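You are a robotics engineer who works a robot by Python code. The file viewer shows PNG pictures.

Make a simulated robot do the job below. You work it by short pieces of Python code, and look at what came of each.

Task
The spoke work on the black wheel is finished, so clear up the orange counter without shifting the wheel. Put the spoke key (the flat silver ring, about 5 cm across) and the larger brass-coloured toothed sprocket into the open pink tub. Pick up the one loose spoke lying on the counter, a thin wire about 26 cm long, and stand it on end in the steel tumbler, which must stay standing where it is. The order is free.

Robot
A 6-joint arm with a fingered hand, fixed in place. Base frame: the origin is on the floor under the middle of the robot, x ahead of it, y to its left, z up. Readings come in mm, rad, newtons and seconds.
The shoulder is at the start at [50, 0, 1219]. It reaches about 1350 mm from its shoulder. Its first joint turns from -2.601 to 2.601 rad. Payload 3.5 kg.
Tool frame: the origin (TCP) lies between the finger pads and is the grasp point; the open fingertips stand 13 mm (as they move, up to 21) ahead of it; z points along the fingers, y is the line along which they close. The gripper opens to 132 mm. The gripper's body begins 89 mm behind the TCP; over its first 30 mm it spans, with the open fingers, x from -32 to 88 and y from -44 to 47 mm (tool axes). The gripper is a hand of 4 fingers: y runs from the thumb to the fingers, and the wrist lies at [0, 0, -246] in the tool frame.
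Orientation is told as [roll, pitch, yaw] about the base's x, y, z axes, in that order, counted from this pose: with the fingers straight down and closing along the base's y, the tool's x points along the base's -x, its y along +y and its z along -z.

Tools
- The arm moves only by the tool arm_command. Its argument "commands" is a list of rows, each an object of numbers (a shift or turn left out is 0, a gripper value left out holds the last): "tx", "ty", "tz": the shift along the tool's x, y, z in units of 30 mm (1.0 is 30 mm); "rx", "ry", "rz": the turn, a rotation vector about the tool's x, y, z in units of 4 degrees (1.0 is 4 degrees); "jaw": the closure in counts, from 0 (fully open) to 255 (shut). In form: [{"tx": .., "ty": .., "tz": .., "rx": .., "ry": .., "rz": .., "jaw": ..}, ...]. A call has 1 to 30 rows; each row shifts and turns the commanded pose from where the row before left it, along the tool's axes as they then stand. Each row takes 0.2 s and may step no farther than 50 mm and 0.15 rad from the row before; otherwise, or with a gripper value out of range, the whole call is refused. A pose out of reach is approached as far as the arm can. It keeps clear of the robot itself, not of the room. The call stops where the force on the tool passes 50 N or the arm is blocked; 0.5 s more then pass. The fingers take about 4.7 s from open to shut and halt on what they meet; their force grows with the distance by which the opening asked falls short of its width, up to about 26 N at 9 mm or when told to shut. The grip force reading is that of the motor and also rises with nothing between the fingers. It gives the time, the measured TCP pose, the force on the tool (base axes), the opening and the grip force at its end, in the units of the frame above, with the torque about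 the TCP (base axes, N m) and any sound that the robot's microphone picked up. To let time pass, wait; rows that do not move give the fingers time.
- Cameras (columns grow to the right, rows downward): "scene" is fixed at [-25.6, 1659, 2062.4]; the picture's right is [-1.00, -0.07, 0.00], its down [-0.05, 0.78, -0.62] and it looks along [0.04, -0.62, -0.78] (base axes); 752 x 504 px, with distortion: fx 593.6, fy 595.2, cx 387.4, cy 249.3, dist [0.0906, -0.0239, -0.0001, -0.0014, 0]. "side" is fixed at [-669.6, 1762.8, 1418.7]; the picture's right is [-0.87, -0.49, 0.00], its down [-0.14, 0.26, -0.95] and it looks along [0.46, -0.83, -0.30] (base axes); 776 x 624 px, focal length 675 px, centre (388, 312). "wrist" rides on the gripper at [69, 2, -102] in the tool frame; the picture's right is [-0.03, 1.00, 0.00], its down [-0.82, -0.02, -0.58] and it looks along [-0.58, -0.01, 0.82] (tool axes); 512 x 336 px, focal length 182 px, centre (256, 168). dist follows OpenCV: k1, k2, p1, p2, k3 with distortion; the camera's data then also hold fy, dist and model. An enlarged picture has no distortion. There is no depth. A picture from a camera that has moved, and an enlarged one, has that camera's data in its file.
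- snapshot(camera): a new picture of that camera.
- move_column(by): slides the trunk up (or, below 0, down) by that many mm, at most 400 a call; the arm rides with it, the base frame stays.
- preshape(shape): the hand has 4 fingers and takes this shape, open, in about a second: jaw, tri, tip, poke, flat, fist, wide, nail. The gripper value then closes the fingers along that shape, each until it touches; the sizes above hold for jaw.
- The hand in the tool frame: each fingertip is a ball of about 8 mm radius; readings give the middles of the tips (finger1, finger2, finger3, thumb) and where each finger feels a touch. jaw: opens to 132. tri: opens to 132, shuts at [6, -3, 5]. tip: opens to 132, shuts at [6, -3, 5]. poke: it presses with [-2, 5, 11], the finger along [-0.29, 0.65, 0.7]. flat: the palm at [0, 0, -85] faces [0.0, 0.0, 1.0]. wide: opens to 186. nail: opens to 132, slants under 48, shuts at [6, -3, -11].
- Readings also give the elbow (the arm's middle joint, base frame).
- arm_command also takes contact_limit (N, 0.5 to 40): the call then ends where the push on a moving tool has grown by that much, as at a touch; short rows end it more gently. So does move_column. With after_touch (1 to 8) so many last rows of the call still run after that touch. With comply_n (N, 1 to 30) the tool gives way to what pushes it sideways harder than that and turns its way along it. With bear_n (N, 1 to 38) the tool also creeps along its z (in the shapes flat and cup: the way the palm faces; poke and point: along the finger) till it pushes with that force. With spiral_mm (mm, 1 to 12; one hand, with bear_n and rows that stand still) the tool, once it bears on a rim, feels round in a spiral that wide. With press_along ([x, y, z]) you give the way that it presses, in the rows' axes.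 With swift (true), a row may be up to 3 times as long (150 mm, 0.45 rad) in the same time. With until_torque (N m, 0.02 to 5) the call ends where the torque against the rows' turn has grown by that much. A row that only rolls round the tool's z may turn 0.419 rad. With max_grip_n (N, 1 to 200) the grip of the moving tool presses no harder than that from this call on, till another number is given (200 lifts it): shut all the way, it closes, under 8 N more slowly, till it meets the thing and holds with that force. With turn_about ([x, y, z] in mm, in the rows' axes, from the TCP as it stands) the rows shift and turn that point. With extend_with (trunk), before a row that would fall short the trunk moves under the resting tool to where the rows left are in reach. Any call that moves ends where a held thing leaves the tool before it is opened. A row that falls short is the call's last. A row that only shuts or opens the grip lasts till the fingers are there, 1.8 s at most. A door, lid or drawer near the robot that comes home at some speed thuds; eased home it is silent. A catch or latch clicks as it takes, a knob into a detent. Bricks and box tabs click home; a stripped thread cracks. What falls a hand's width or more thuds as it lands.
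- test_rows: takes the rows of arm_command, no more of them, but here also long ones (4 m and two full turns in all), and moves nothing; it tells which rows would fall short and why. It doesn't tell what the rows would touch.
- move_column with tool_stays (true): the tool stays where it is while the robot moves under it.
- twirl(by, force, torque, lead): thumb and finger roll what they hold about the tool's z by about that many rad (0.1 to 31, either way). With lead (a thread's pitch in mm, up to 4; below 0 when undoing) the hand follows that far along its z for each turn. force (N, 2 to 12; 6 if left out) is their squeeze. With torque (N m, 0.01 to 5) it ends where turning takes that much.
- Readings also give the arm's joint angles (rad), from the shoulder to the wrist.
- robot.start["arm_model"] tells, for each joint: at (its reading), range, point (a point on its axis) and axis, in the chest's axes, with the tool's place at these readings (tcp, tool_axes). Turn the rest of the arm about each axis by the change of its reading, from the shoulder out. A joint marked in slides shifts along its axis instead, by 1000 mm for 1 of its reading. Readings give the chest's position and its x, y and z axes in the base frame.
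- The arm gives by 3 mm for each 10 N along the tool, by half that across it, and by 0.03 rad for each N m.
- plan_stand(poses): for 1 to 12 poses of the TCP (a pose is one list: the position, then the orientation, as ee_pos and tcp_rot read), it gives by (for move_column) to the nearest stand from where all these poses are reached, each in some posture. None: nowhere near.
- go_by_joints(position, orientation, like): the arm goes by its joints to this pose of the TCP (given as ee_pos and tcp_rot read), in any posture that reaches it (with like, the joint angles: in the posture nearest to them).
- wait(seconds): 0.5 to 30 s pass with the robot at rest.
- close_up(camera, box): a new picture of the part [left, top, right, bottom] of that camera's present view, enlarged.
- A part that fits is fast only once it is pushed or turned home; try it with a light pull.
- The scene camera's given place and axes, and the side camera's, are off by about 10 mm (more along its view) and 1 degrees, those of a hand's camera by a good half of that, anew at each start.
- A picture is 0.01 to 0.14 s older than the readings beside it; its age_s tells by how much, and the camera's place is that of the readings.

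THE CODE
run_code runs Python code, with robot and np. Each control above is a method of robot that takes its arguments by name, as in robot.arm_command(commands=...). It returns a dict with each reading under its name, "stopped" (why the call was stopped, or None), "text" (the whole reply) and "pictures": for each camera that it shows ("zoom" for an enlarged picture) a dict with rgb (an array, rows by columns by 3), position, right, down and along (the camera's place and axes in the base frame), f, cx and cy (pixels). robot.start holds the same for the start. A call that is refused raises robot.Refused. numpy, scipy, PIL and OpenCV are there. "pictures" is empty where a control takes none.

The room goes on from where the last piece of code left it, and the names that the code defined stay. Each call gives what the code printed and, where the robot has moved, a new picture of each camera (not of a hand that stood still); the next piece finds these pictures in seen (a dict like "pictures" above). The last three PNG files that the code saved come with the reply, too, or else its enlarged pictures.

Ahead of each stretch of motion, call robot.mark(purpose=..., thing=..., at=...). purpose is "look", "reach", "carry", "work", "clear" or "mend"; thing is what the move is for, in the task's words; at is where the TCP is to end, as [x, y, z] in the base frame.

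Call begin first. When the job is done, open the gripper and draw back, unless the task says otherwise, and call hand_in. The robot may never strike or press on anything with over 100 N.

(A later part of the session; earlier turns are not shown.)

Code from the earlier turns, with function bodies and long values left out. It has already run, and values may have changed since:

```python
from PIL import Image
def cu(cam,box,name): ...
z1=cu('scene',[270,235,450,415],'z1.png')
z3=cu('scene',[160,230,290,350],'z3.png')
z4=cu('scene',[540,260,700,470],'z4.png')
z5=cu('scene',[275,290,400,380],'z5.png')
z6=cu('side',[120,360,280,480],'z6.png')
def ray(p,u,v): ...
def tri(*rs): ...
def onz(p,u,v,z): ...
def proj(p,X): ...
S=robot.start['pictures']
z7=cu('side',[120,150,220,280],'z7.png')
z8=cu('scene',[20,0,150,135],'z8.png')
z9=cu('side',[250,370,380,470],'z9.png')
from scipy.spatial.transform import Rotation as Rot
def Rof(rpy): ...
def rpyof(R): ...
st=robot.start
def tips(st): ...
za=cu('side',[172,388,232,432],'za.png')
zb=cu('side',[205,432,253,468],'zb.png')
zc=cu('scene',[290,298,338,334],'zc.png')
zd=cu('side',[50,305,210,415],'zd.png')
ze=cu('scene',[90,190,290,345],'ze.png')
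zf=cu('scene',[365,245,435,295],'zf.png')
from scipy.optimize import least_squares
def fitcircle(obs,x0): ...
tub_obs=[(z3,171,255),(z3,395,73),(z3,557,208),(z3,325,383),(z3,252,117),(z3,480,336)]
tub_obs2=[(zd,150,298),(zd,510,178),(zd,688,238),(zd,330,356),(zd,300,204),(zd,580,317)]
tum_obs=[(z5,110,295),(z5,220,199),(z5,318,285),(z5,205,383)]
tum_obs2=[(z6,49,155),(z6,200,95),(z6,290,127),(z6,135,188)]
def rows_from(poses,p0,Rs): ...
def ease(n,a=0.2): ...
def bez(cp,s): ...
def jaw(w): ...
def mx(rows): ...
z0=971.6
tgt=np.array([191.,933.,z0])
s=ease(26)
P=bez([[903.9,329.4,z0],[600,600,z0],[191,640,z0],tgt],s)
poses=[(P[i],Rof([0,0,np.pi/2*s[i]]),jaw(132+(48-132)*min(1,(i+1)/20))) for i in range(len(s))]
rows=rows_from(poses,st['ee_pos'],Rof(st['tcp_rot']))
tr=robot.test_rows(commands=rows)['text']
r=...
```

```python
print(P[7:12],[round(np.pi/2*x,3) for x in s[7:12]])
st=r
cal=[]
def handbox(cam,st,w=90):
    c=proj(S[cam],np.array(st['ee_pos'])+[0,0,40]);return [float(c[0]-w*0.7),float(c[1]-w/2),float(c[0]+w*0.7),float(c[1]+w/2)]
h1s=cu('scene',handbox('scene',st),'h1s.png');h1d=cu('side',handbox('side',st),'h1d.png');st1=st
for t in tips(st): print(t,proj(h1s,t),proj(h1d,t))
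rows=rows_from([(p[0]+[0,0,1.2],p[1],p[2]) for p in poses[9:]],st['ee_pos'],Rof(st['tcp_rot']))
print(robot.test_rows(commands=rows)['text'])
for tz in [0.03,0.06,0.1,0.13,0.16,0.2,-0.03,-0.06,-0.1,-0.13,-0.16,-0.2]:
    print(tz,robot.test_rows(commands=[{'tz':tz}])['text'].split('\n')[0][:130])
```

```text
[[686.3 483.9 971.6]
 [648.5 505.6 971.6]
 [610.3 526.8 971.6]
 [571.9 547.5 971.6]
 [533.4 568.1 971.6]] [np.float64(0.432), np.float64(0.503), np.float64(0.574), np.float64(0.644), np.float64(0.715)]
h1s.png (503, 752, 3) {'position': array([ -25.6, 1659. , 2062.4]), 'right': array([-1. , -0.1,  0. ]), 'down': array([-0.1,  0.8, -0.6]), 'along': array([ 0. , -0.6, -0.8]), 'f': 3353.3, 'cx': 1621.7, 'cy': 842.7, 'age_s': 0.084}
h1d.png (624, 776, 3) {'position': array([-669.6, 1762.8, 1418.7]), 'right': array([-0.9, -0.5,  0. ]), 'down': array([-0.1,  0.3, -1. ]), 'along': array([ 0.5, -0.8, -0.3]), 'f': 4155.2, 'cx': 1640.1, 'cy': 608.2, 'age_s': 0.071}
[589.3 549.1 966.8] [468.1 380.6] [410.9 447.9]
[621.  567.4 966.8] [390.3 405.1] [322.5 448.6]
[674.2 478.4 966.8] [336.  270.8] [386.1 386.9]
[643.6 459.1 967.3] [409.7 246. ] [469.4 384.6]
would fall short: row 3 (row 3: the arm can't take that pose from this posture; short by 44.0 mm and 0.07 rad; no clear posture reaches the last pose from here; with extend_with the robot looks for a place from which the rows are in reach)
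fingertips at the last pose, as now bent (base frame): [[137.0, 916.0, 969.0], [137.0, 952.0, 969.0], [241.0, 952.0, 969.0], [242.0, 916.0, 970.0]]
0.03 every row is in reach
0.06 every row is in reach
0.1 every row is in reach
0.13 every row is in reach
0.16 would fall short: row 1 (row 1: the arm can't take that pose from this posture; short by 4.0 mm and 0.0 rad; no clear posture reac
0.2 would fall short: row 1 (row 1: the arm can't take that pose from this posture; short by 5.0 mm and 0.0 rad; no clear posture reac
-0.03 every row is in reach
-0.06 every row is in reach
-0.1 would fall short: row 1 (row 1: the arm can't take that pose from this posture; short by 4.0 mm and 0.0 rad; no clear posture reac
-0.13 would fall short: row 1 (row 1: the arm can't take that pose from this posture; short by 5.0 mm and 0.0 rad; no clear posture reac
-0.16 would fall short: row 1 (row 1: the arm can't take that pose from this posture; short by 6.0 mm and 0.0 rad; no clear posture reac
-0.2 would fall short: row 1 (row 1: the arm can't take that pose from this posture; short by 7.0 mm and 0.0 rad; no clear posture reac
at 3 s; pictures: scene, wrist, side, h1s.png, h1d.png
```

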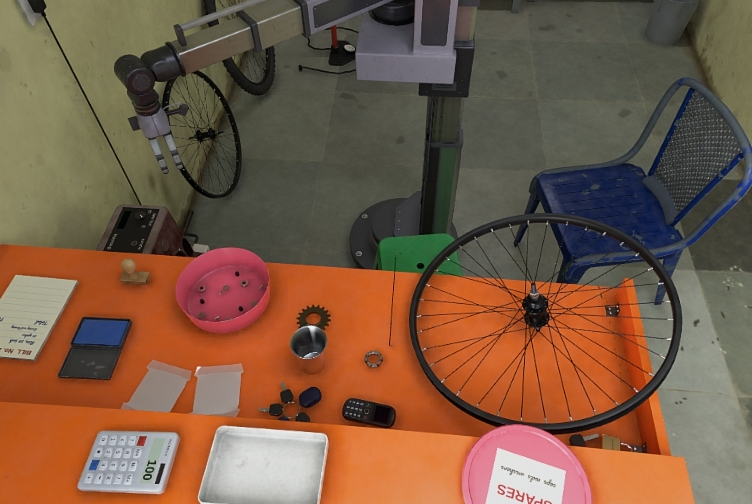

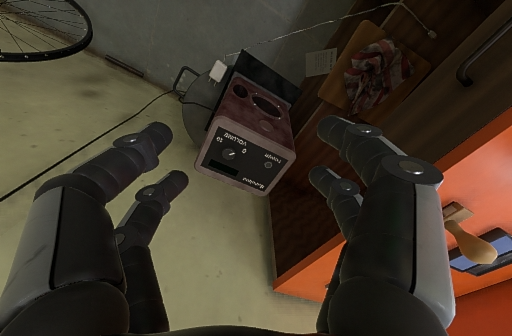

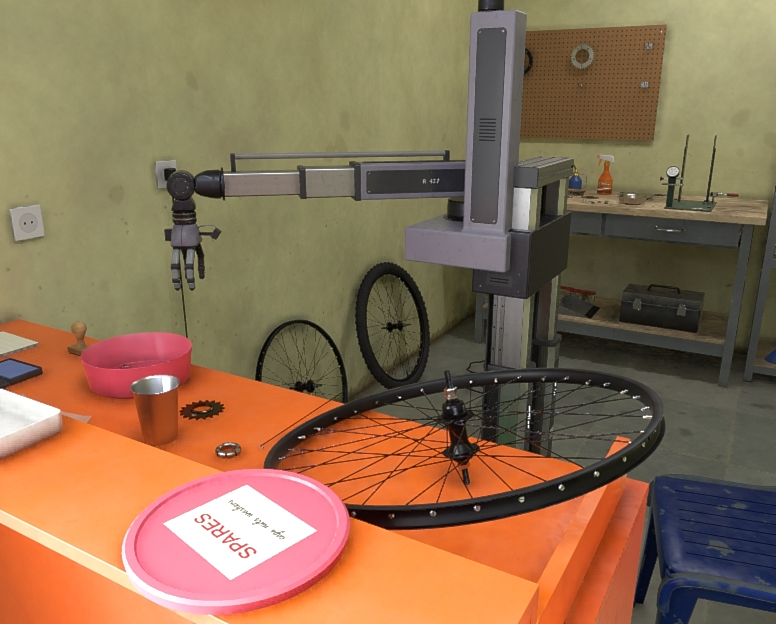

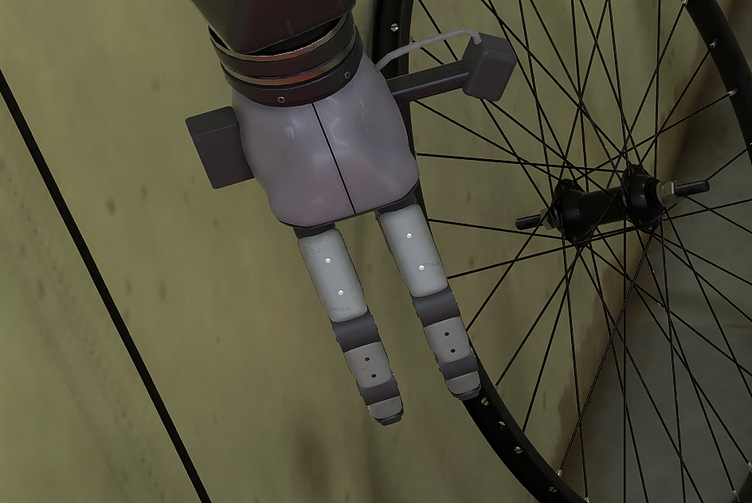

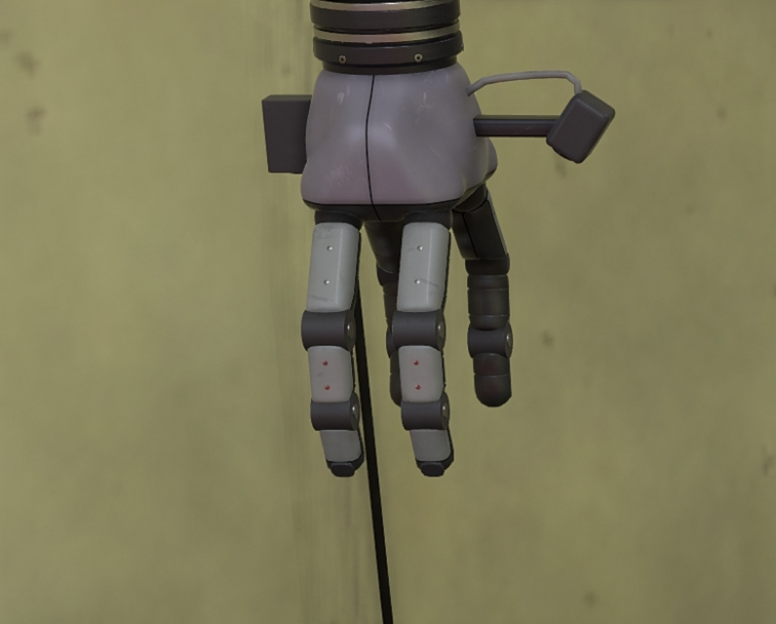

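```python
import time
def ok(rows): return robot.test_rows(commands=rows)['text'].startswith('every')
t0=time.time()
for d in [(20,0),(200,0),(-200,0),(0,200),(0,-200)]:
    print(d,''.join('#' if ok([{'tx':d[0]/30,'ty':d[1]/30,'tz':float(dz/30)}]) else '.' for dz in np.arange(-3,5.1,0.5)))
print(time.time()-t0)
```

```text
(20, 0) ....##########...
(200, 0) ......#########..
(-200, 0) ......#########..
(0, 200) ......#########..
(0, -200) ......#########..
19.727771520614624
at 3 s; pictures: scene, wrist, side
```

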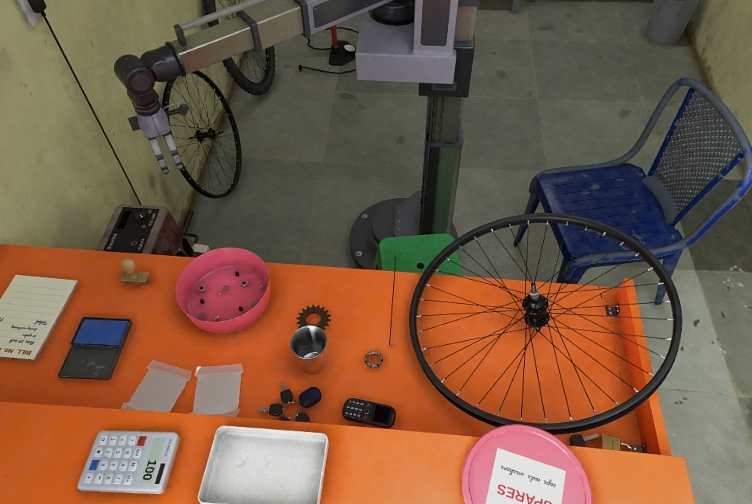

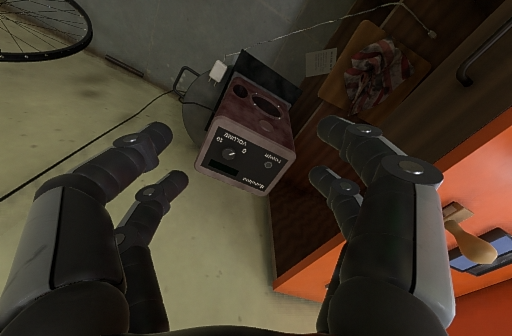

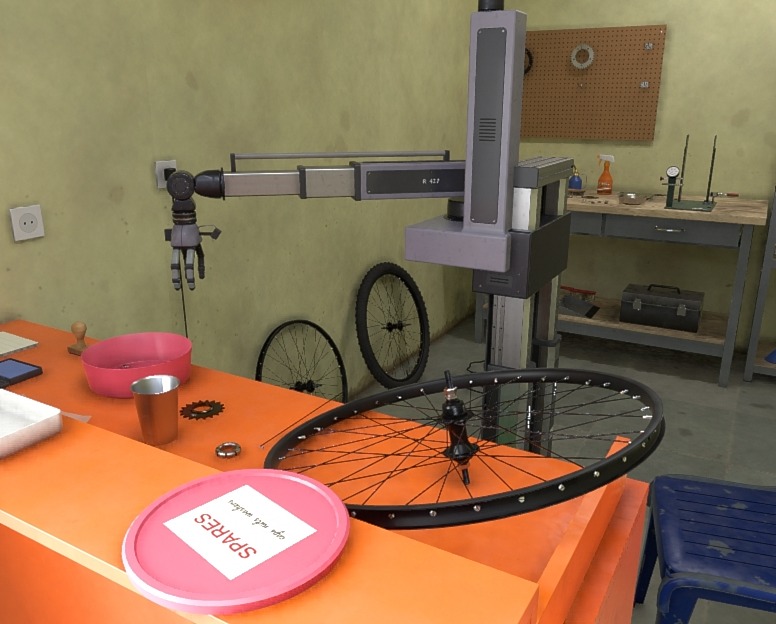

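```python
def band(rows,R=None,lo=-5,hi=5,step=1.0):
    # base-z offsets (added to first row) with which all rows are in reach
    R=Rof([0,0,0]) if R is None else R
    good=[]
    for dz in np.arange(lo,hi+.01,step):
        if ok(shifted(rows,dz,R)): good.append(float(dz))
    return good
def shifted(rows,dz,R):
    t=R.T@np.array([0,0,dz])/30
    r0=dict(rows[0])
    for k,v in zip(('tx','ty','tz'),t): r0[k]=r0.get(k,0)+float(v)
    return [r0]+rows[1:]
p0=np.array([629.4,516.2,z0]);Rc=Rof([0,0,0.5385])
s=ease(18,0.22)
P=bez([p0,[400,640,z0],[191,690,z0],tgt],s)
print('min dist to tub',np.linalg.norm(P[:,:2]-[402,886],axis=1).min())
poses=[(P[i],Rof([0,0,0.5385+(np.pi/2-0.5385)*s[i]]),jaw(88+(48-88)*min(1,(i+1)/12))) for i in range(len(s))]
rows=rows_from(poses,p0,Rc)
g=band(rows,Rc);print(mx(rows),g)
if g and mx(rows)[0]<50:
    robot.mark(purpose='reach',thing='sprocket',at=[191,933,865])
    r=robot.arm_command(commands=shifted(rows,np.mean(g),Rc));print(r['text']);st=r
```

```text
min dist to tub 202.91341435550004
(np.float64(42.5884298051106), np.float64(0.0681124755265167)) [-3.0]
t: 7.4
ee_pos: [191.3, 933.1, 973.4]
tcp_rot: [-0.003, 0.005, 1.567]
force: [0.4, 0.0, 0.9]
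ft_torque: [0.01, -0.02, 0.03]
grip_width: 48.6
gripper_force: 0.1
shape: nail
fingertips: [[17.7, 32.0, -11.2], [-18.7, 32.9, -10.5], [-17.6, -31.8, -10.6], [17.8, -31.6, -11.2]]
joint angles: [-1.422, 0.0, 0.209, 0.253, -0.003, -1.573, -1.717]
elbow: [174.0, 835.9, 1217.9]
joints allow a turn about the tool's z of: [4.712, -1.222]
trunk travel left (down, up): [-884.0, 86.0]
chest position: [0.7, 0.4, 1219.1]
chest axes: [[1.0, 0.0, 0.0], [0.0, 1.0, 0.0001], [0.0, -0.0001, 1.0]]
at 7 s; pictures: scene, wrist, side
```

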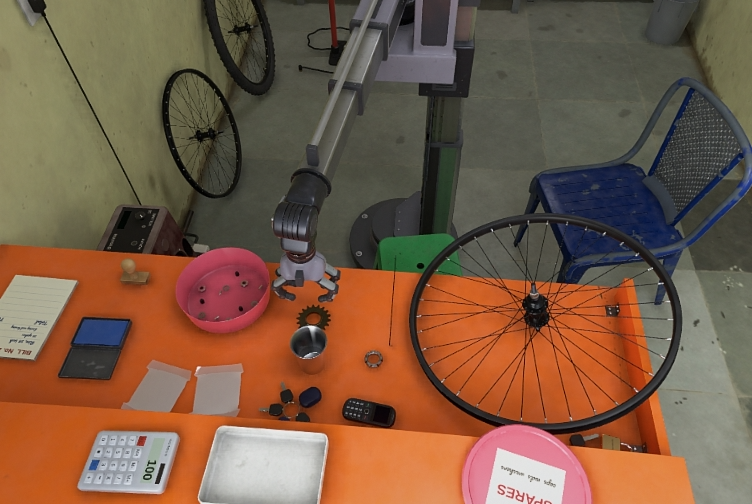

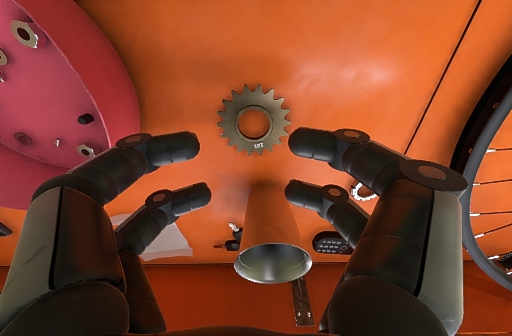

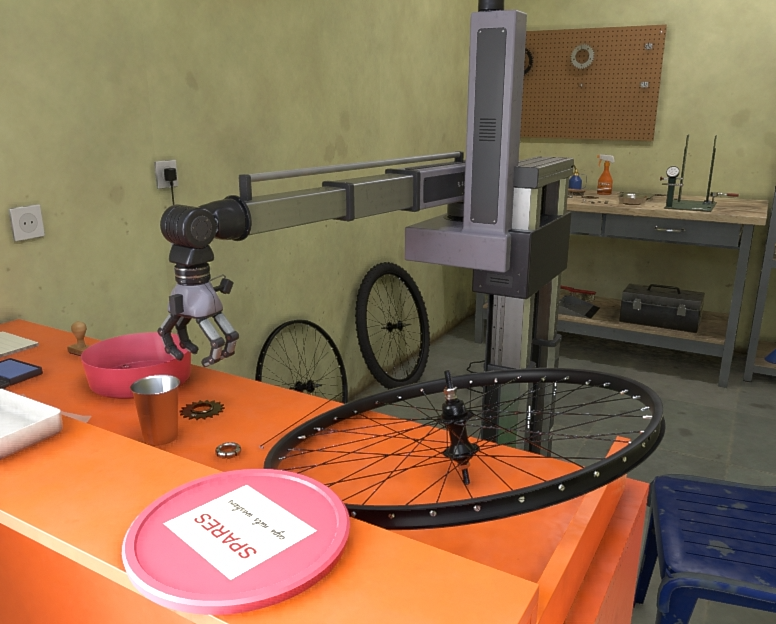

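```python
st2=st;w2=seen['wrist']
h2s=cu('scene',[262,255,352,335],'h2s.png');h2d=cu('side',[145,305,255,425],'h2d.png');h2w=cu('wrist',[140,60,380,220],'h2w.png')
for t in tips(st): print(t,proj(h2s,t),proj(h2d,t),proj(h2w,t))
```

```text
h2s.png (503, 752, 3) {'position': array([ -25.6, 1659. , 2062.4]), 'right': array([-1. , -0.1,  0. ]), 'down': array([-0.1,  0.8, -0.6]), 'along': array([ 0. , -0.6, -0.8]), 'f': 3753.1, 'cx': 881.9, 'cy': -35.9, 'age_s': 0.073}
h2d.png (624, 776, 3) {'position': array([-669.6, 1762.8, 1418.7]), 'right': array([-0.9, -0.5,  0. ]), 'down': array([-0.1,  0.3, -1. ]), 'along': array([ 0.5, -0.8, -0.3]), 'f': 3508.4, 'cx': 1365.6, 'cy': 36.4, 'age_s': 0.059}
h2w.png (336, 512, 3) {'position': array([ 188.1,  862.6, 1073.5]), 'right': array([-1.,  0., -0.]), 'down': array([0. , 0.8, 0.6]), 'along': array([ 0. ,  0.6, -0.8]), 'f': 383.0, 'cx': 247.6, 'cy': 226.8, 'age_s': 0.041}
[159.2 915.6 984.6] [494.2 194.9] [463.7 249. ] [361.8 195.6]
[158.4 952.  983.7] [482.8 283.1] [390.5 285.2] [347.2 291.1]
[223.1 950.6 984. ] [296.9 269.1] [254.5 250.2] [148. 292.]
[222.8 915.2 984.8] [314. 184.] [329.5 217.4] [125.6 199.7]
at 7 s; pictures: h2s.png, h2d.png, h2w.png
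```

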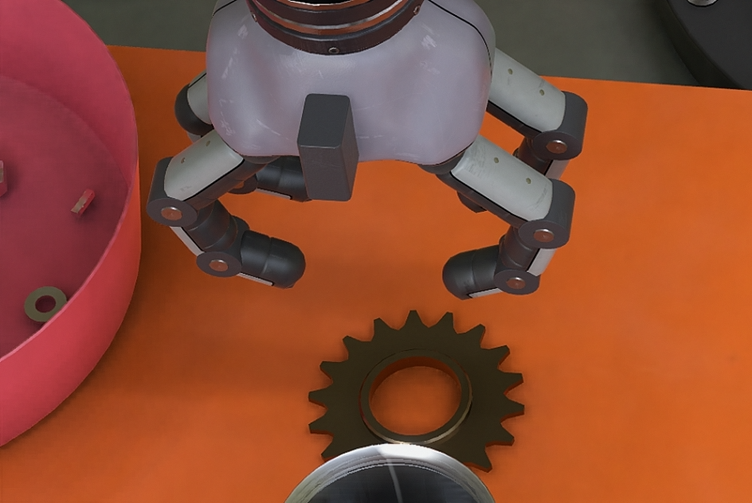

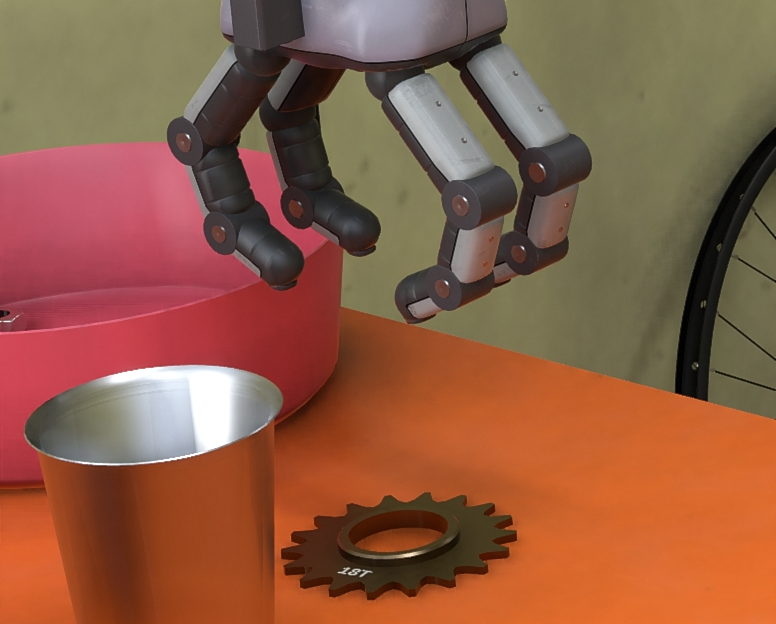

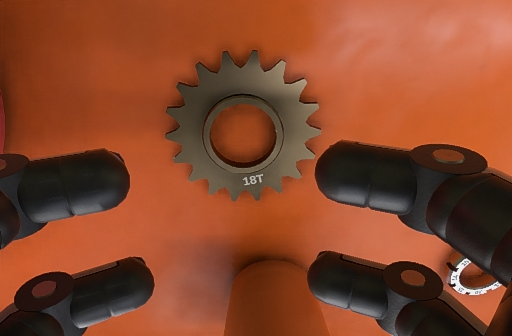

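```python
n1=cu('side',[160,335,204,370],'n1.png');n2=cu('scene',[278,284,336,308],'n2.png');n3=cu('wrist',[130,115,220,215],'n3.png')
```

```text
n1.png (624, 776, 3) {'position': array([-669.6, 1762.8, 1418.7]), 'right': array([-0.9, -0.5,  0. ]), 'down': array([-0.1,  0.3, -1. ]), 'along': array([ 0.5, -0.8, -0.3]), 'f': 10794.9, 'cx': 3684.0, 'cy': -336.0, 'age_s': 0.059}
n2.png (503, 752, 3) {'position': array([ -25.6, 1659. , 2062.4]), 'right': array([-1. , -0.1,  0. ]), 'down': array([-0.1,  0.8, -0.6]), 'along': array([ 0. , -0.6, -0.8]), 'f': 7738.3, 'cx': 1420.7, 'cy': -353.7, 'age_s': 0.073}
n3.png (336, 512, 3) {'position': array([ 188.1,  862.6, 1073.5]), 'right': array([-1.,  0., -0.]), 'down': array([0. , 0.8, 0.6]), 'along': array([ 0. ,  0.6, -0.8]), 'f': 612.8, 'cx': 528.2, 'cy': 178.1, 'age_s': 0.041}
at 7 s; pictures: n1.png, n2.png, n3.png
```

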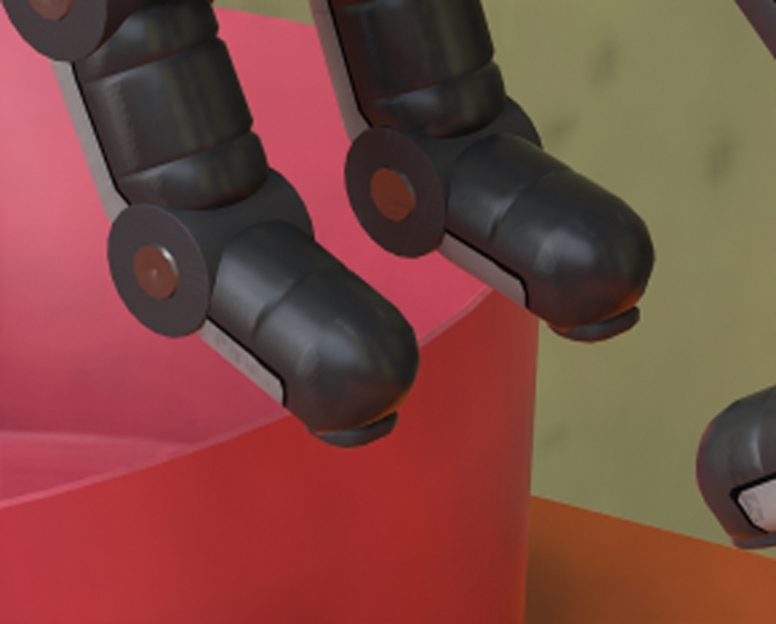

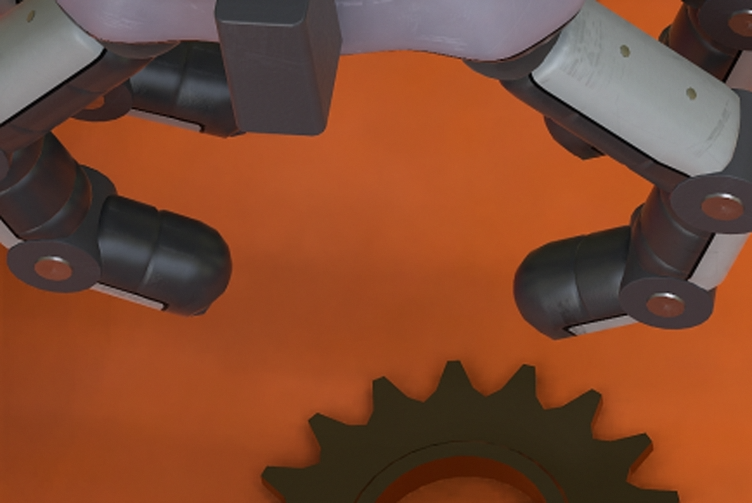

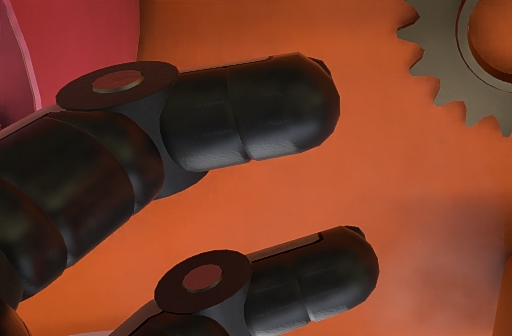

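```python
wa=cu('wrist',[205,75,305,165],'wa.png');wb=cu('wrist',[215,225,335,295],'wb.png');wc=cu('wrist',[0,0,150,170],'wc.png')
```

```text
wa.png (336, 512, 3) {'position': array([ 188.1,  862.6, 1073.5]), 'right': array([-1.,  0., -0.]), 'down': array([0. , 0.8, 0.6]), 'along': array([ 0. ,  0.6, -0.8]), 'f': 680.8, 'cx': 259.7, 'cy': 347.2, 'age_s': 0.041}
wb.png (336, 512, 3) {'position': array([ 188.1,  862.6, 1073.5]), 'right': array([-1.,  0., -0.]), 'down': array([0. , 0.8, 0.6]), 'along': array([ 0. ,  0.6, -0.8]), 'f': 778.1, 'cx': 174.9, 'cy': -224.5, 'age_s': 0.041}
wc.png (336, 512, 3) {'position': array([ 188.1,  862.6, 1073.5]), 'right': array([-1.,  0., -0.]), 'down': array([0. , 0.8, 0.6]), 'along': array([ 0. ,  0.6, -0.8]), 'f': 360.4, 'cx': 506.0, 'cy': 332.0, 'age_s': 0.041}
at 7 s; pictures: wa.png, wb.png, wc.png
```

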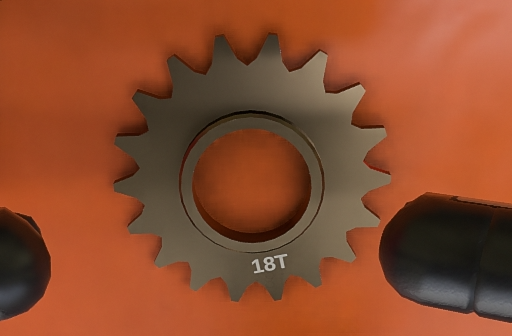

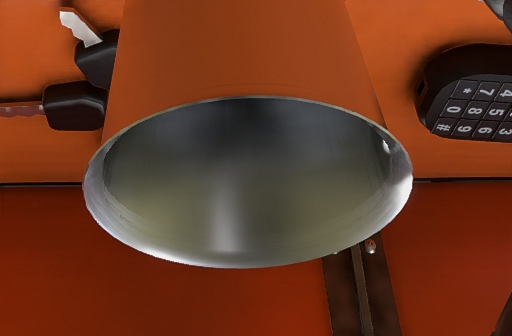

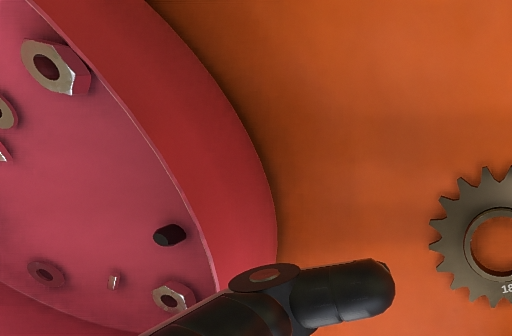

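```python
def corr(p,cam,X,st=None):
    i={'scene':0,'side':6,'wrist':12}[cam];dt=X[i:i+3];dw=X[i+3:i+6]
    if cam=='wrist':
        B=np.array([p['right'],p['down'],p['along']]).T;dt=B@dt;dw=B@dw
    Rr=Rot.from_rotvec(dw).as_matrix()
    q={k:v for k,v in p.items() if k!='rgb'}
    q['position']=np.array(p['position'])+dt
    for k in('right','down','along'): q[k]=Rr@np.array(p[k])
    return q
def camof(p):
    x=p['position'][0]
    return 'scene' if abs(x+25.6)<.01 and p['position'][2]>2000 else 'side' if abs(x+669.6)<.01 else 'wrist'
T0=tips(robot.start);T1=tips(st1);T2=tips(st2)
known=[(z7,T0[0],310,537,1.5),(z7,T0[1],267,531,1.5),(z7,T0[2],446,487,1.5),(z7,T0[3],487,492,1.5),
(z8,T0[0],316,455,1.5),(z8,T0[1],267,453,1.5),(z8,T0[2],340,328,1.5),(z8,T0[3],386,330,1.5),
(h1d,T1[0],432,456,1.5),(h1d,T1[1],343,457,1.5),(h1d,T1[3],493,388,1.5),(h1s,T1[0],463,383,1.5),(h1s,T1[1],386,408,1.5),
(n1,T2[2],349,364,.8),(n1,T2[3],587,257,.8),(n1,T2[1],768,469,.8),(n2,T2[2],184,264,.8),(n2,T2[1],561,288,.8),
(n3,T2[3],285,104,.6),(n3,T2[2],339,267,.6),(h2w,T2[0],347,173,.6),(h2w,T2[1],332,276,.6)]
pts={'nutA':[(z3,452,221),(wc,47,67)],'nutB':[(z3,277,243),(z6,25,48)],'cap':[(z3,438,324),(wc,162,236)],
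'elbow':[(z5,668,311),(z6,678,440)],'end':[(zf,333,101),(z9,566,137)],'ring':[(z5,579,381),(zb,375,274)],
'stamp':[(ze,177,243),(zd,140,158)],'ledge':[(z4,540,466),(S['side'],538,583)],'18T':[(za,281,378),(wa,269,263)]}
circ={'bore':([(zc,263,285),(zc,372,192),(zc,470,276),(zc,360,368),(za,264,297),(za,425,222),(za,512,255),(za,355,327),(wa,192,186),(wa,251,128),(wa,311,183),(wa,253,242)],[194,927,870,17]),
'tum':(tum_obs+tum_obs2+[(wb,83,186),(wb,248,96),(wb,413,178),(wb,248,268)],[178,1043,966,39]),
'tub':(tub_obs+tub_obs2+[(wc,36,0),(wc,150,140),(wc,215,280)],[402,886,937,105])}
def solve(verbose=True):
    x0=np.r_[np.zeros(18),np.concatenate([tri(*[ray(*o) for o in v])[0] for v in pts.values()]),np.concatenate([v[1] for v in circ.values()])]
    def f(X):
        cache={}
        def C(p):
            if id(p) not in cache: cache[id(p)]=corr(p,camof(p),X)
            return cache[id(p)]
        def res(p,P,u,v):
            q=C(p);return (proj(q,P)-[u,v])*((P-q['position'])@q['along'])/q['f']
        o=[X[0:3]/10,X[3:6]/.015,X[6:9]/10,X[9:12]/.015,X[12:15]/5,X[15:18]/.01]
        for p,P,u,v,sg in known: o.append(res(p,P,u,v)/sg)
        k=18
        for n,v in pts.items():
            for p,u,w in v: o.append(res(p,X[k:k+3],u,w)/(1.5 if n in('ledge','stamp') else .6))
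            k+=3
        for n,(v,_) in circ.items():
            c=X[k:k+4];k+=4
            o.append(np.array([np.linalg.norm(onz(C(p),u,w,c[2])[:2]-c[:2])-c[3] for p,u,w in v])/.7)
        return np.concatenate(o)
    s=least_squares(f,x0,x_scale='jac');X=s.x;out={};k=18
    for n in pts: out[n]=X[k:k+3];k+=3
    for n in circ: out[n]=X[k:k+4];k+=4
    if verbose:
        print('rms',np.sqrt(np.mean(s.fun**2)),np.abs(s.fun).max(),np.argmax(np.abs(s.fun)))
        for i in range(3): print(X[6*i:6*i+3],np.round(np.degrees(X[6*i+3:6*i+6]),2).tolist())
        for n in out: print(n,out[n])
    return X[:18],out
XC,F=solve()
def C(p): return corr(p,camof(p),XC)
```

```text
rms 0.5349671547835373 1.704885469469103 43
[-4.2  5.6 11.7] [0.15, 0.17, -0.01]
[14.1 -0.5  6.5] [-0.02, 0.29, 0.05]
[5.2 5.7 4.2] [0.46, 0.21, 0.62]
nutA [366.3 858.5 892.9]
nutB [463.6 878.7 891.2]
cap [359.2 928.2 893.7]
elbow [   5.4 1000.4  883.3]
end [  6.4 740.5 881.4]
ring [  38.4 1038.1  890.3]
stamp [628.3 857.3 939.7]
ledge [-529.2 1252.  1010.3]
18T [182.3 968.9 883.6]
bore [186.9 942.8 887.4  17.1]
tum [ 171.7 1055.7  978.3   38.7]
tub [396.2 897.6 946.2 104. ]
at 7 s; pictures: none, as the robot has not moved
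```

```python
Rc=Rof([0,0,np.pi/2])
def slide(dx,dy,w=None,n=None,R=None,**kw):
    R=Rc if R is None else R
    d=np.array([dx,dy,0.]);n=n or max(2,int(np.ceil(np.linalg.norm(d)/32))+1)
    s=ease(n,0.3)
    rows=rows_from([(d*a,R,None if w is None else jaw(w)) for a in s],[0,0,0],R)
    g=band(rows,R);print('band',g)
    return robot.arm_command(commands=shifted(rows,np.mean(g),R),**kw)
def show(r):
    print('\n'.join(l for l in r['text'].split('\n') if not l.startswith(('elbow','chest axes','joints allow'))));print('stopped',r['stopped'])
robot.mark(purpose='reach',thing='sprocket',at=[187,943,881])
r=slide(186.9-191.0,942.8-933.3,w=38);show(r)
r=robot.move_column(by=-78);show(r);st3=r
h3s=cu('scene',[272,285,352,340],'h3s.png');h3d=cu('side',[160,365,250,435],'h3d.png');h3w=cu('wrist',[160,110,340,230],'h3w.png')
for t in tips(r): print(t,proj(C(h3s),t),proj(C(h3d),t),proj(C(h3w),t))
print(proj(C(h3w),F['bore'][:3]))
```

```text
band [-2.0, -1.0, 0.0, 1.0, 2.0]
t: 8.2
ee_pos: [186.9, 939.9, 973.0]
tcp_rot: [-0.003, 0.003, 1.567]
force: [0.1, 0.5, -0.6]
ft_torque: [-0.02, -0.03, 0.0]
grip_width: 38.5
gripper_force: 0.0
shape: nail
fingertips: [[18.4, 26.1, -11.2], [-18.3, 26.5, -11.2], [-18.3, -26.5, -10.2], [18.0, -26.2, -10.5]]
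joint angles: [-1.428, 0.0, 0.213, 0.257, -0.003, -1.573, -1.71]
trunk travel left (down, up): [-884.0, 86.0]
chest position: [0.7, 0.5, 1219.1]
stopped None
t: 9.6
ee_pos: [186.3, 941.5, 894.6]
tcp_rot: [-0.003, 0.003, 1.567]
force: [0.3, -0.8, -0.5]
ft_torque: [0.0, 0.0, 0.01]
grip_width: 38.4
gripper_force: 0.0
shape: nail
fingertips: [[17.4, 27.0, -10.7], [-18.5, 26.9, -11.8], [-18.2, -26.3, -11.1], [18.8, -27.2, -9.9]]
joint angles: [-1.428, 0.0, 0.213, 0.257, -0.003, -1.573, -1.71]
trunk travel left (down, up): [-806.0, 164.0]
chest position: [0.8, -0.7, 1141.7]
stopped None
h3s.png (503, 752, 3) {'position': array([ -25.6, 1659. , 2062.4]), 'right': array([-1. , -0.1,  0. ]), 'down': array([-0.1,  0.8, -0.6]), 'along': array([ 0. , -0.6, -0.8]), 'f': 5452.2, 'cx': 1065.5, 'cy': -325.5, 'age_s': 0.046}
h3d.png (624, 776, 3) {'position': array([-669.6, 1762.8, 1418.7]), 'right': array([-0.9, -0.5,  0. ]), 'down': array([-0.1,  0.3, -1. ]), 'along': array([ 0.5, -0.8, -0.3]), 'f': 5817.3, 'cx': 1965.9, 'cy': -446.8, 'age_s': 0.099}
h3w.png (336, 512, 3) {'position': array([185.4, 872.2, 996.1]), 'right': array([-1.,  0., -0.]), 'down': array([0. , 0.8, 0.6]), 'along': array([ 0. ,  0.6, -0.8]), 'f': 510.6, 'cx': 272.8, 'cy': 162.4, 'age_s': 0.014}
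[159.2 924.2 905.3] [500.2 208.8] [515.2 291. ] [387.3  83.2]
[159.4 960.1 906.3] [480.3 328.1] [393.5 350. ] [372.9 224.9]
[212.6 959.6 905.7] [269.1 315.2] [206.4 297.7] [146.3 228.3]
[213.4 922.6 904.6] [289.3 192.7] [330.5 238.8] [110.4  83.6]
[253.6 123.7]
at 10 s; pictures: scene, wrist, side, h3s.png, h3d.png, h3w.png
```

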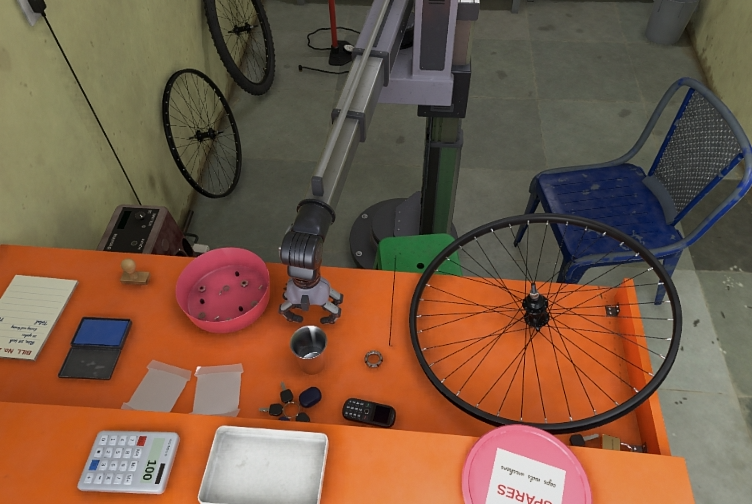

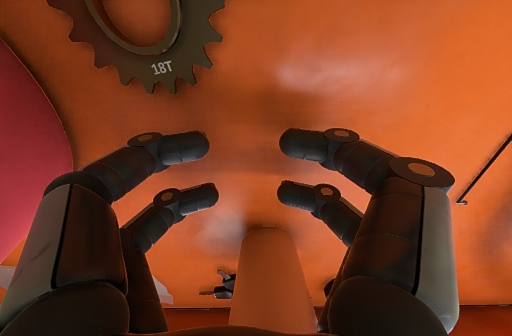

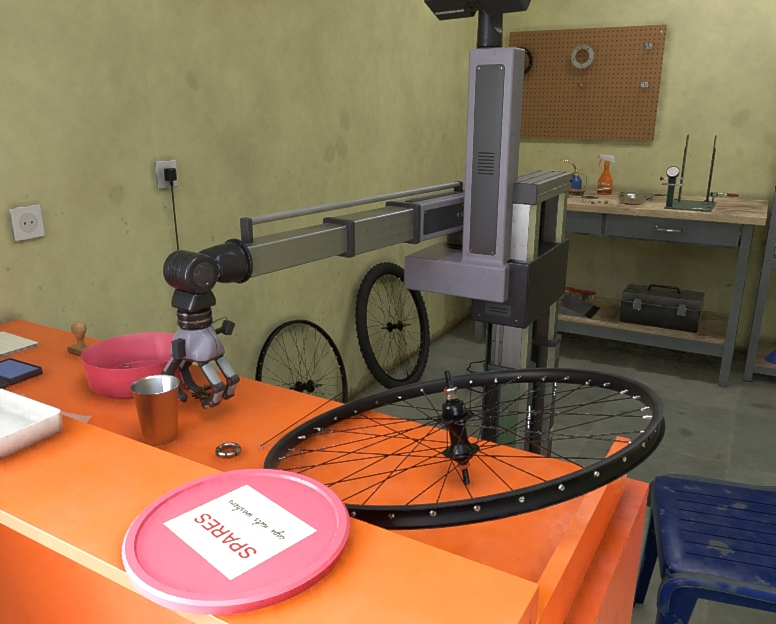

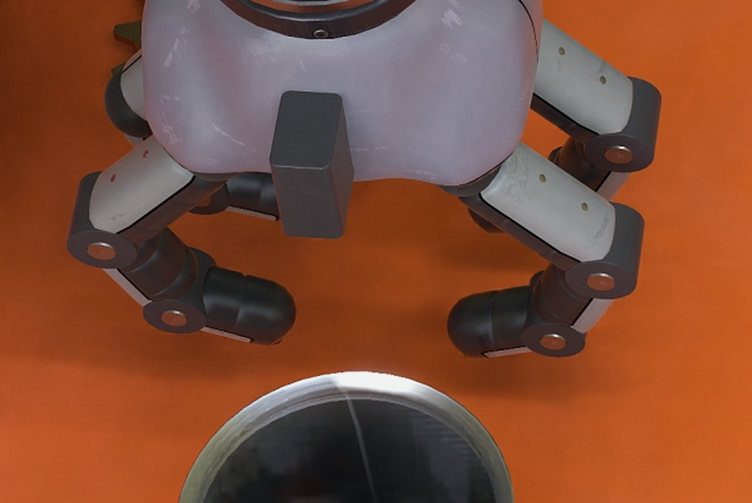

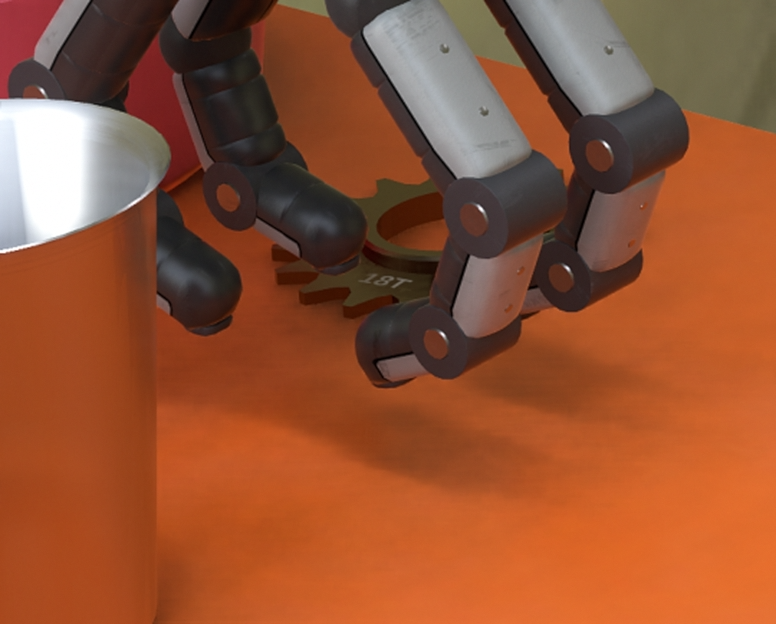

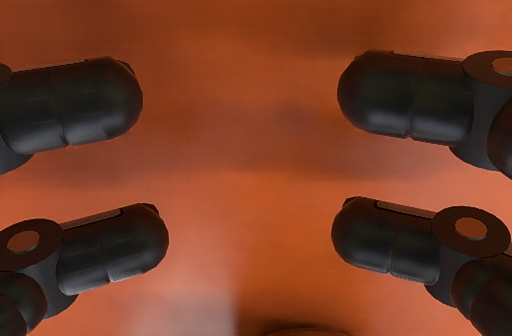

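```python
w3=seen['wrist']
wd=cu('wrist',[60,0,240,110],'wd.png');we=cu('side',[110,340,370,490],'we.png');wf=cu('scene',[160,230,450,430],'wf.png')
```

```text
wd.png (336, 512, 3) {'position': array([185.4, 872.2, 996.1]), 'right': array([-1.,  0., -0.]), 'down': array([0. , 0.8, 0.6]), 'along': array([ 0. ,  0.6, -0.8]), 'f': 518.7, 'cx': 557.5, 'cy': 477.9, 'age_s': 0.014}
we.png (624, 776, 3) {'position': array([-669.6, 1762.8, 1418.7]), 'right': array([-0.9, -0.5,  0. ]), 'down': array([-0.1,  0.3, -1. ]), 'along': array([ 0.5, -0.8, -0.3]), 'f': 2013.7, 'cx': 829.7, 'cy': 4.6, 'age_s': 0.099}
wf.png (503, 752, 3) {'position': array([ -25.6, 1659. , 2062.4]), 'right': array([-1. , -0.1,  0. ]), 'down': array([-0.1,  0.8, -0.6]), 'along': array([ 0. , -0.6, -0.8]), 'f': 1509.7, 'cx': 581.4, 'cy': 48.8, 'age_s': 0.046}
at 10 s; pictures: wd.png, we.png, wf.png
```

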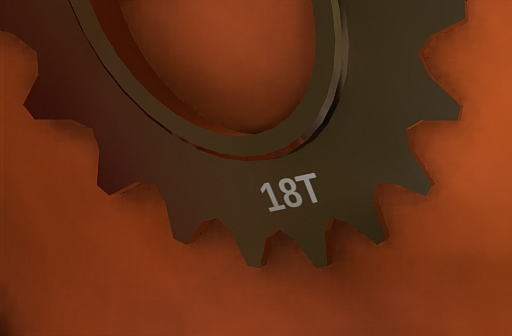

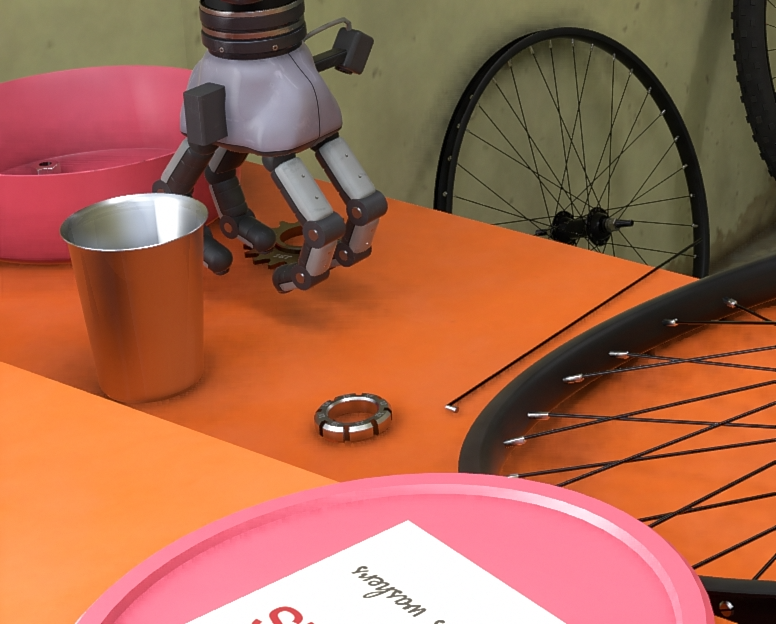

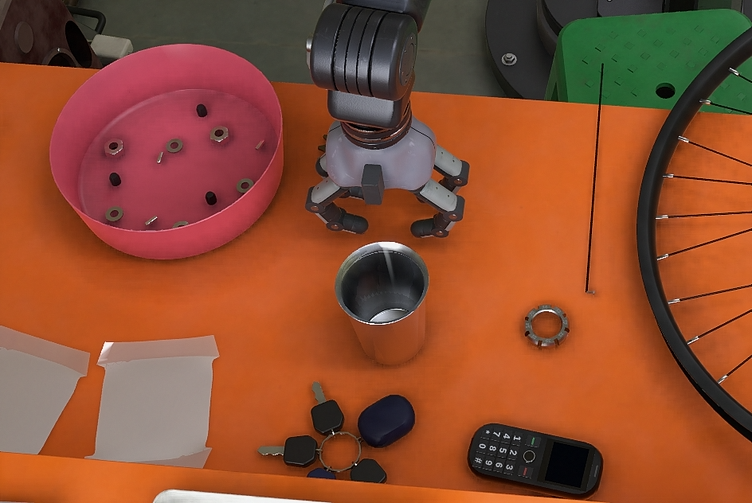

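```python
T3=np.array(st3['ee_pos'])+(Rof(st3['tcp_rot'])@np.array([[18,26.8,-10.9],[-18.2,26.8,-11.1],[-18.2,-26.8,-10.8],[18.2,-26.8,-10.6]]).T).T
known+=[(h3w,T3[0],381,91,.6),(h3w,T3[1],366,232,.6),(h3w,T3[2],134,238,.6),(h3w,T3[3],98,98,.6),(h3d,T3[2],204,289,.8),(h3d,T3[3],331,230,.8),(h3d,T3[1],394,344,.8),(h3s,T3[2],264,313,.8),(h3s,T3[1],479,326,.8)]
pts['18Tb']=[(h3d,386,281),(wd,290,191)]
pts['elbow'].append((w3,458,202))
circ['bore2']=([(wd,85,0),(wd,150,95),(wd,245,133),(wd,312,60),(wd,313,0),(h3d,378,230),(h3d,425,195),(h3d,425,251)],[220,870,887,17])
XC,F=solve()
for uv in [(110,193),(180,243),(255,267),(322,266),(384,241),(430,190),(461,113),(27,111)]:
    P=onz(C(wd),*uv,F['18Tb'][2]);print(P,np.linalg.norm(P[:2]-F['bore2'][:2]))
d=F['tub'][:2]-F['bore2'][:2];print('tub dir',d,np.linalg.norm(d)-F['tub'][3])
```

```text
rms 0.8355135559737596 2.9216798409267226 68
[-5.9  6.2 10.7] [0.13, 0.1, -0.0]
[12.5  0.7  5.1] [-0.03, 0.23, 0.05]
[6.4 4.2 4.5] [0.24, 0.07, 0.55]
nutA [366.4 858.  891.5]
nutB [463.5 878.9 890.6]
cap [359.2 928.  892.6]
elbow [   5.8 1000.2  881.3]
end [  6.2 740.3 880.2]
ring [  38.2 1038.2  889.1]
stamp [628.2 857.6 939.4]
ledge [-530.  1252.  1008.1]
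18T [181.9 969.  882.5]
18Tb [233.  888.7 875.9]
bore [186.5 942.8 886.4  17.1]
tum [ 171.1 1056.   977.4   38.9]
tub [396.  897.6 945.5 104.3]
bore2 [237.6 860.5 878.9  18.3]
[269.7 888.  875.9] 42.295522094970416
[259.8 897.7 875.9] 43.363701932962044
[245.7 903.1 875.9] 43.34285983122891
[231.1 903.4 875.9] 43.37546923805152
[216.5 898.9 875.9] 43.788150133587436
[205.1 889.8 875.9] 43.73399360582711
[197.  877.3 875.9] 43.892271786702146
[278.  874.2 875.9] 42.72105722220675
tub dir [158.4  37.1] 58.39987441056283
at 10 s; pictures: none, as the robot has not moved
```

```python
circ['teeth']=([(zc,362,90),(zc,443,94),(zc,603,238),(zc,608,307),(zc,130,278),(zc,132,350),(zc,211,149),(wa,220,35),(wa,273,33),(wa,386,131),(wa,390,178),(wa,116,142),(wa,115,188),(wa,236,301),(wa,278,300),(za,460,179),(za,679,275),(za,98,321),(za,318,428),(za,423,420)],[187,943,883,40])
circ['teeth2']=([(wd,104,190),(wd,181,241),(wd,255,267),(wd,322,266),(wd,382,241),(wd,428,190),(wd,460,113),(wd,29,111),(h3d,350,307),(h3d,303,291)],[235,862,883,40])
def solve(verbose=True,ties=None):
    x0=np.r_[np.zeros(18),np.concatenate([tri(*[ray(*o) for o in v])[0] for v in pts.values()]),np.concatenate([v[1] for v in circ.values()])]
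    def unpack(X):
        out={};k=18
        for n in pts: out[n]=X[k:k+3];k+=3
        for n in circ: out[n]=X[k:k+4];k+=4
        return out
    def f(X,named=False):
        cache={};G=unpack(X)
        def C(p):
            if id(p) not in cache: cache[id(p)]=corr(p,camof(p),X)
            return cache[id(p)]
        def res(p,P,u,v):
            q=C(p);return (proj(q,P)-[u,v])*((P-q['position'])@q['along'])/q['f']
        o=[('prior',np.r_[X[0:3]/10,X[3:6]/.015,X[6:9]/10,X[9:12]/.015,X[12:15]/5,X[15:18]/.01])]
        for p,P,u,v,sg in known: o.append(('k'+camof(p),res(p,P,u,v)/sg))
        for n,v in pts.items():
            for p,u,w in v: o.append((n+camof(p),res(p,G[n],u,w)/(1.5 if n in('ledge','stamp') else .6)))
        for n,(v,_) in circ.items():
            c=G[n]
            o.append((n,np.array([np.linalg.norm(onz(C(p),u,w,c[2])[:2]-c[:2])-c[3] for p,u,w in v])/.7))
        o.append(('ties',np.r_[G['bore'][2:]-G['bore2'][2:],G['teeth'][2:]-G['teeth2'][2:],G['bore'][:2]-G['teeth'][:2],G['bore2'][:2]-G['teeth2'][:2],G['18T'][2]-G['teeth'][2],G['18Tb'][2]-G['teeth'][2]]/.1))
        if named: return o
        return np.concatenate([a for _,a in o])
    s=least_squares(f,x0,x_scale='jac');X=s.x;out=unpack(X)
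    if verbose:
        print('rms',np.sqrt(np.mean(s.fun**2)))
        for n,a in f(X,True):
            if np.abs(a).max()>1.7: print('  res',n,a)
        for i in range(3): print(X[6*i:6*i+3],np.round(np.degrees(X[6*i+3:6*i+6]),2).tolist())
        for n in out: print(n,out[n])
    return X[:18],out
XC,F=solve()
```

```text
rms 1.6075050408391731
  res prior [-0.9  0.4 -0.1 -0.1 -0.1  0.1  1.9 -0.3 -0.4 -0.4  0.2  0.1  1.4  1.1
  1.4  1.8 -0.5  0.3]
  res kside [-0.4  1.8]
  res kside [-0.3  2. ]
  res kside [-0.2  2.1]
  res kscene [-0.8 -1.9]
  res kscene [-1.  -2.1]
  res kside [-0.3 -2.2]
  res kwrist [-1.9  1. ]
  res kwrist [-4.3  1.3]
  res kwrist [-1.4  1.8]
  res kwrist [0.3 3.7]
  res kwrist [ 1.4 -2. ]
  res kwrist [ 1.7 -0.9]
  res kwrist [ 1.3 -1.8]
  res kwrist [ 1.7 -2.5]
  res elbowscene [-2.4  0.1]
  res elbowside [-1.4  2.4]
  res elbowwrist [ 2.8 -0.7]
  res 18Tside [-0.2  2.2]
  res 18Tbside [-0.2 -4.7]
  res bore [ 0.1  0.2  0.3  0.1  0.3  4.9  0.8 -3.8 -1.4 -2.7  1.5  2.8]
  res tum [ 0.1 -0.1 -0.2  1.   1.3  2.4 -1.1  0.6 -2.  -0.7  1.  -2.3]
  res bore2 [ 3.9 -0.1 -4.  -2.5  0.2 -0.6 -5.6  5.6]
  res teeth [ 0.1  0.2 -0.3  0.3 -0.  -0.1  0.1 -2.  -1.4  1.1  1.6 -2.2 -1.2  2.3
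  2.9  4.2 -0.6  0.6 -1.8 -1.9]
  res teeth2 [-0.3 -1.9 -2.5 -3.1 -2.7 -2.2 -0.6  1.5  6.8  3.4]
  res ties [ 3.   0.4  2.7  0.3  0.1 -0.4 -0.3  0.1  0.4 -0.7]
[-9.   3.6 -0.9] [-0.05, -0.11, 0.09]
[18.7 -3.2 -3.7] [-0.36, 0.21, 0.06]
[7.1 5.6 7.1] [1.02, -0.31, 0.18]
nutA [366.  858.6 893.2]
nutB [463.  878.  890.7]
cap [358.7 927.9 893.6]
elbow [  8.9 998.1 879.3]
end [  8.4 740.9 881. ]
ring [  40.  1036.5  888.4]
stamp [626.9 856.8 939.2]
ledge [-524.4 1248.7 1004.8]
18T [182.9 967.8 880.9]
18Tb [230.4 890.2 880.8]
bore [188.1 940.7 884.3  16.9]
tum [ 172.  1053.7  975.5   38.4]
tub [395.4 897.3 945.4 103.9]
bore2 [234.  866.1 884.   16.9]
teeth [188.1 940.8 880.8  39.8]
teeth2 [234.1 866.1 880.6  39.8]
at 10 s; pictures: none, as the robot has not moved
```

```python
h3d2=cu('side',[160,365,250,435],'h3d2.png');wd2=cu('wrist',[60,0,240,110],'wd2.png')
w3b=robot.snapshot(camera='wrist')['pictures']['wrist']
Image.fromarray(np.hstack([w3['rgb'],w3b['rgb']])).save('cmp.png')
```

```text
h3d2.png (624, 776, 3) {'position': array([-669.6, 1762.8, 1418.7]), 'right': array([-0.9, -0.5,  0. ]), 'down': array([-0.1,  0.3, -1. ]), 'along': array([ 0.5, -0.8, -0.3]), 'f': 5817.3, 'cx': 1965.9, 'cy': -446.8, 'age_s': 0.099}
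wd2.png (336, 512, 3) {'position': array([185.4, 872.2, 996.1]), 'right': array([-1.,  0., -0.]), 'down': array([0. , 0.8, 0.6]), 'along': array([ 0. ,  0.6, -0.8]), 'f': 518.7, 'cx': 557.5, 'cy': 477.9, 'age_s': 0.014}
at 10 s; pictures: h3d2.png, wd2.png, cmp.png
```

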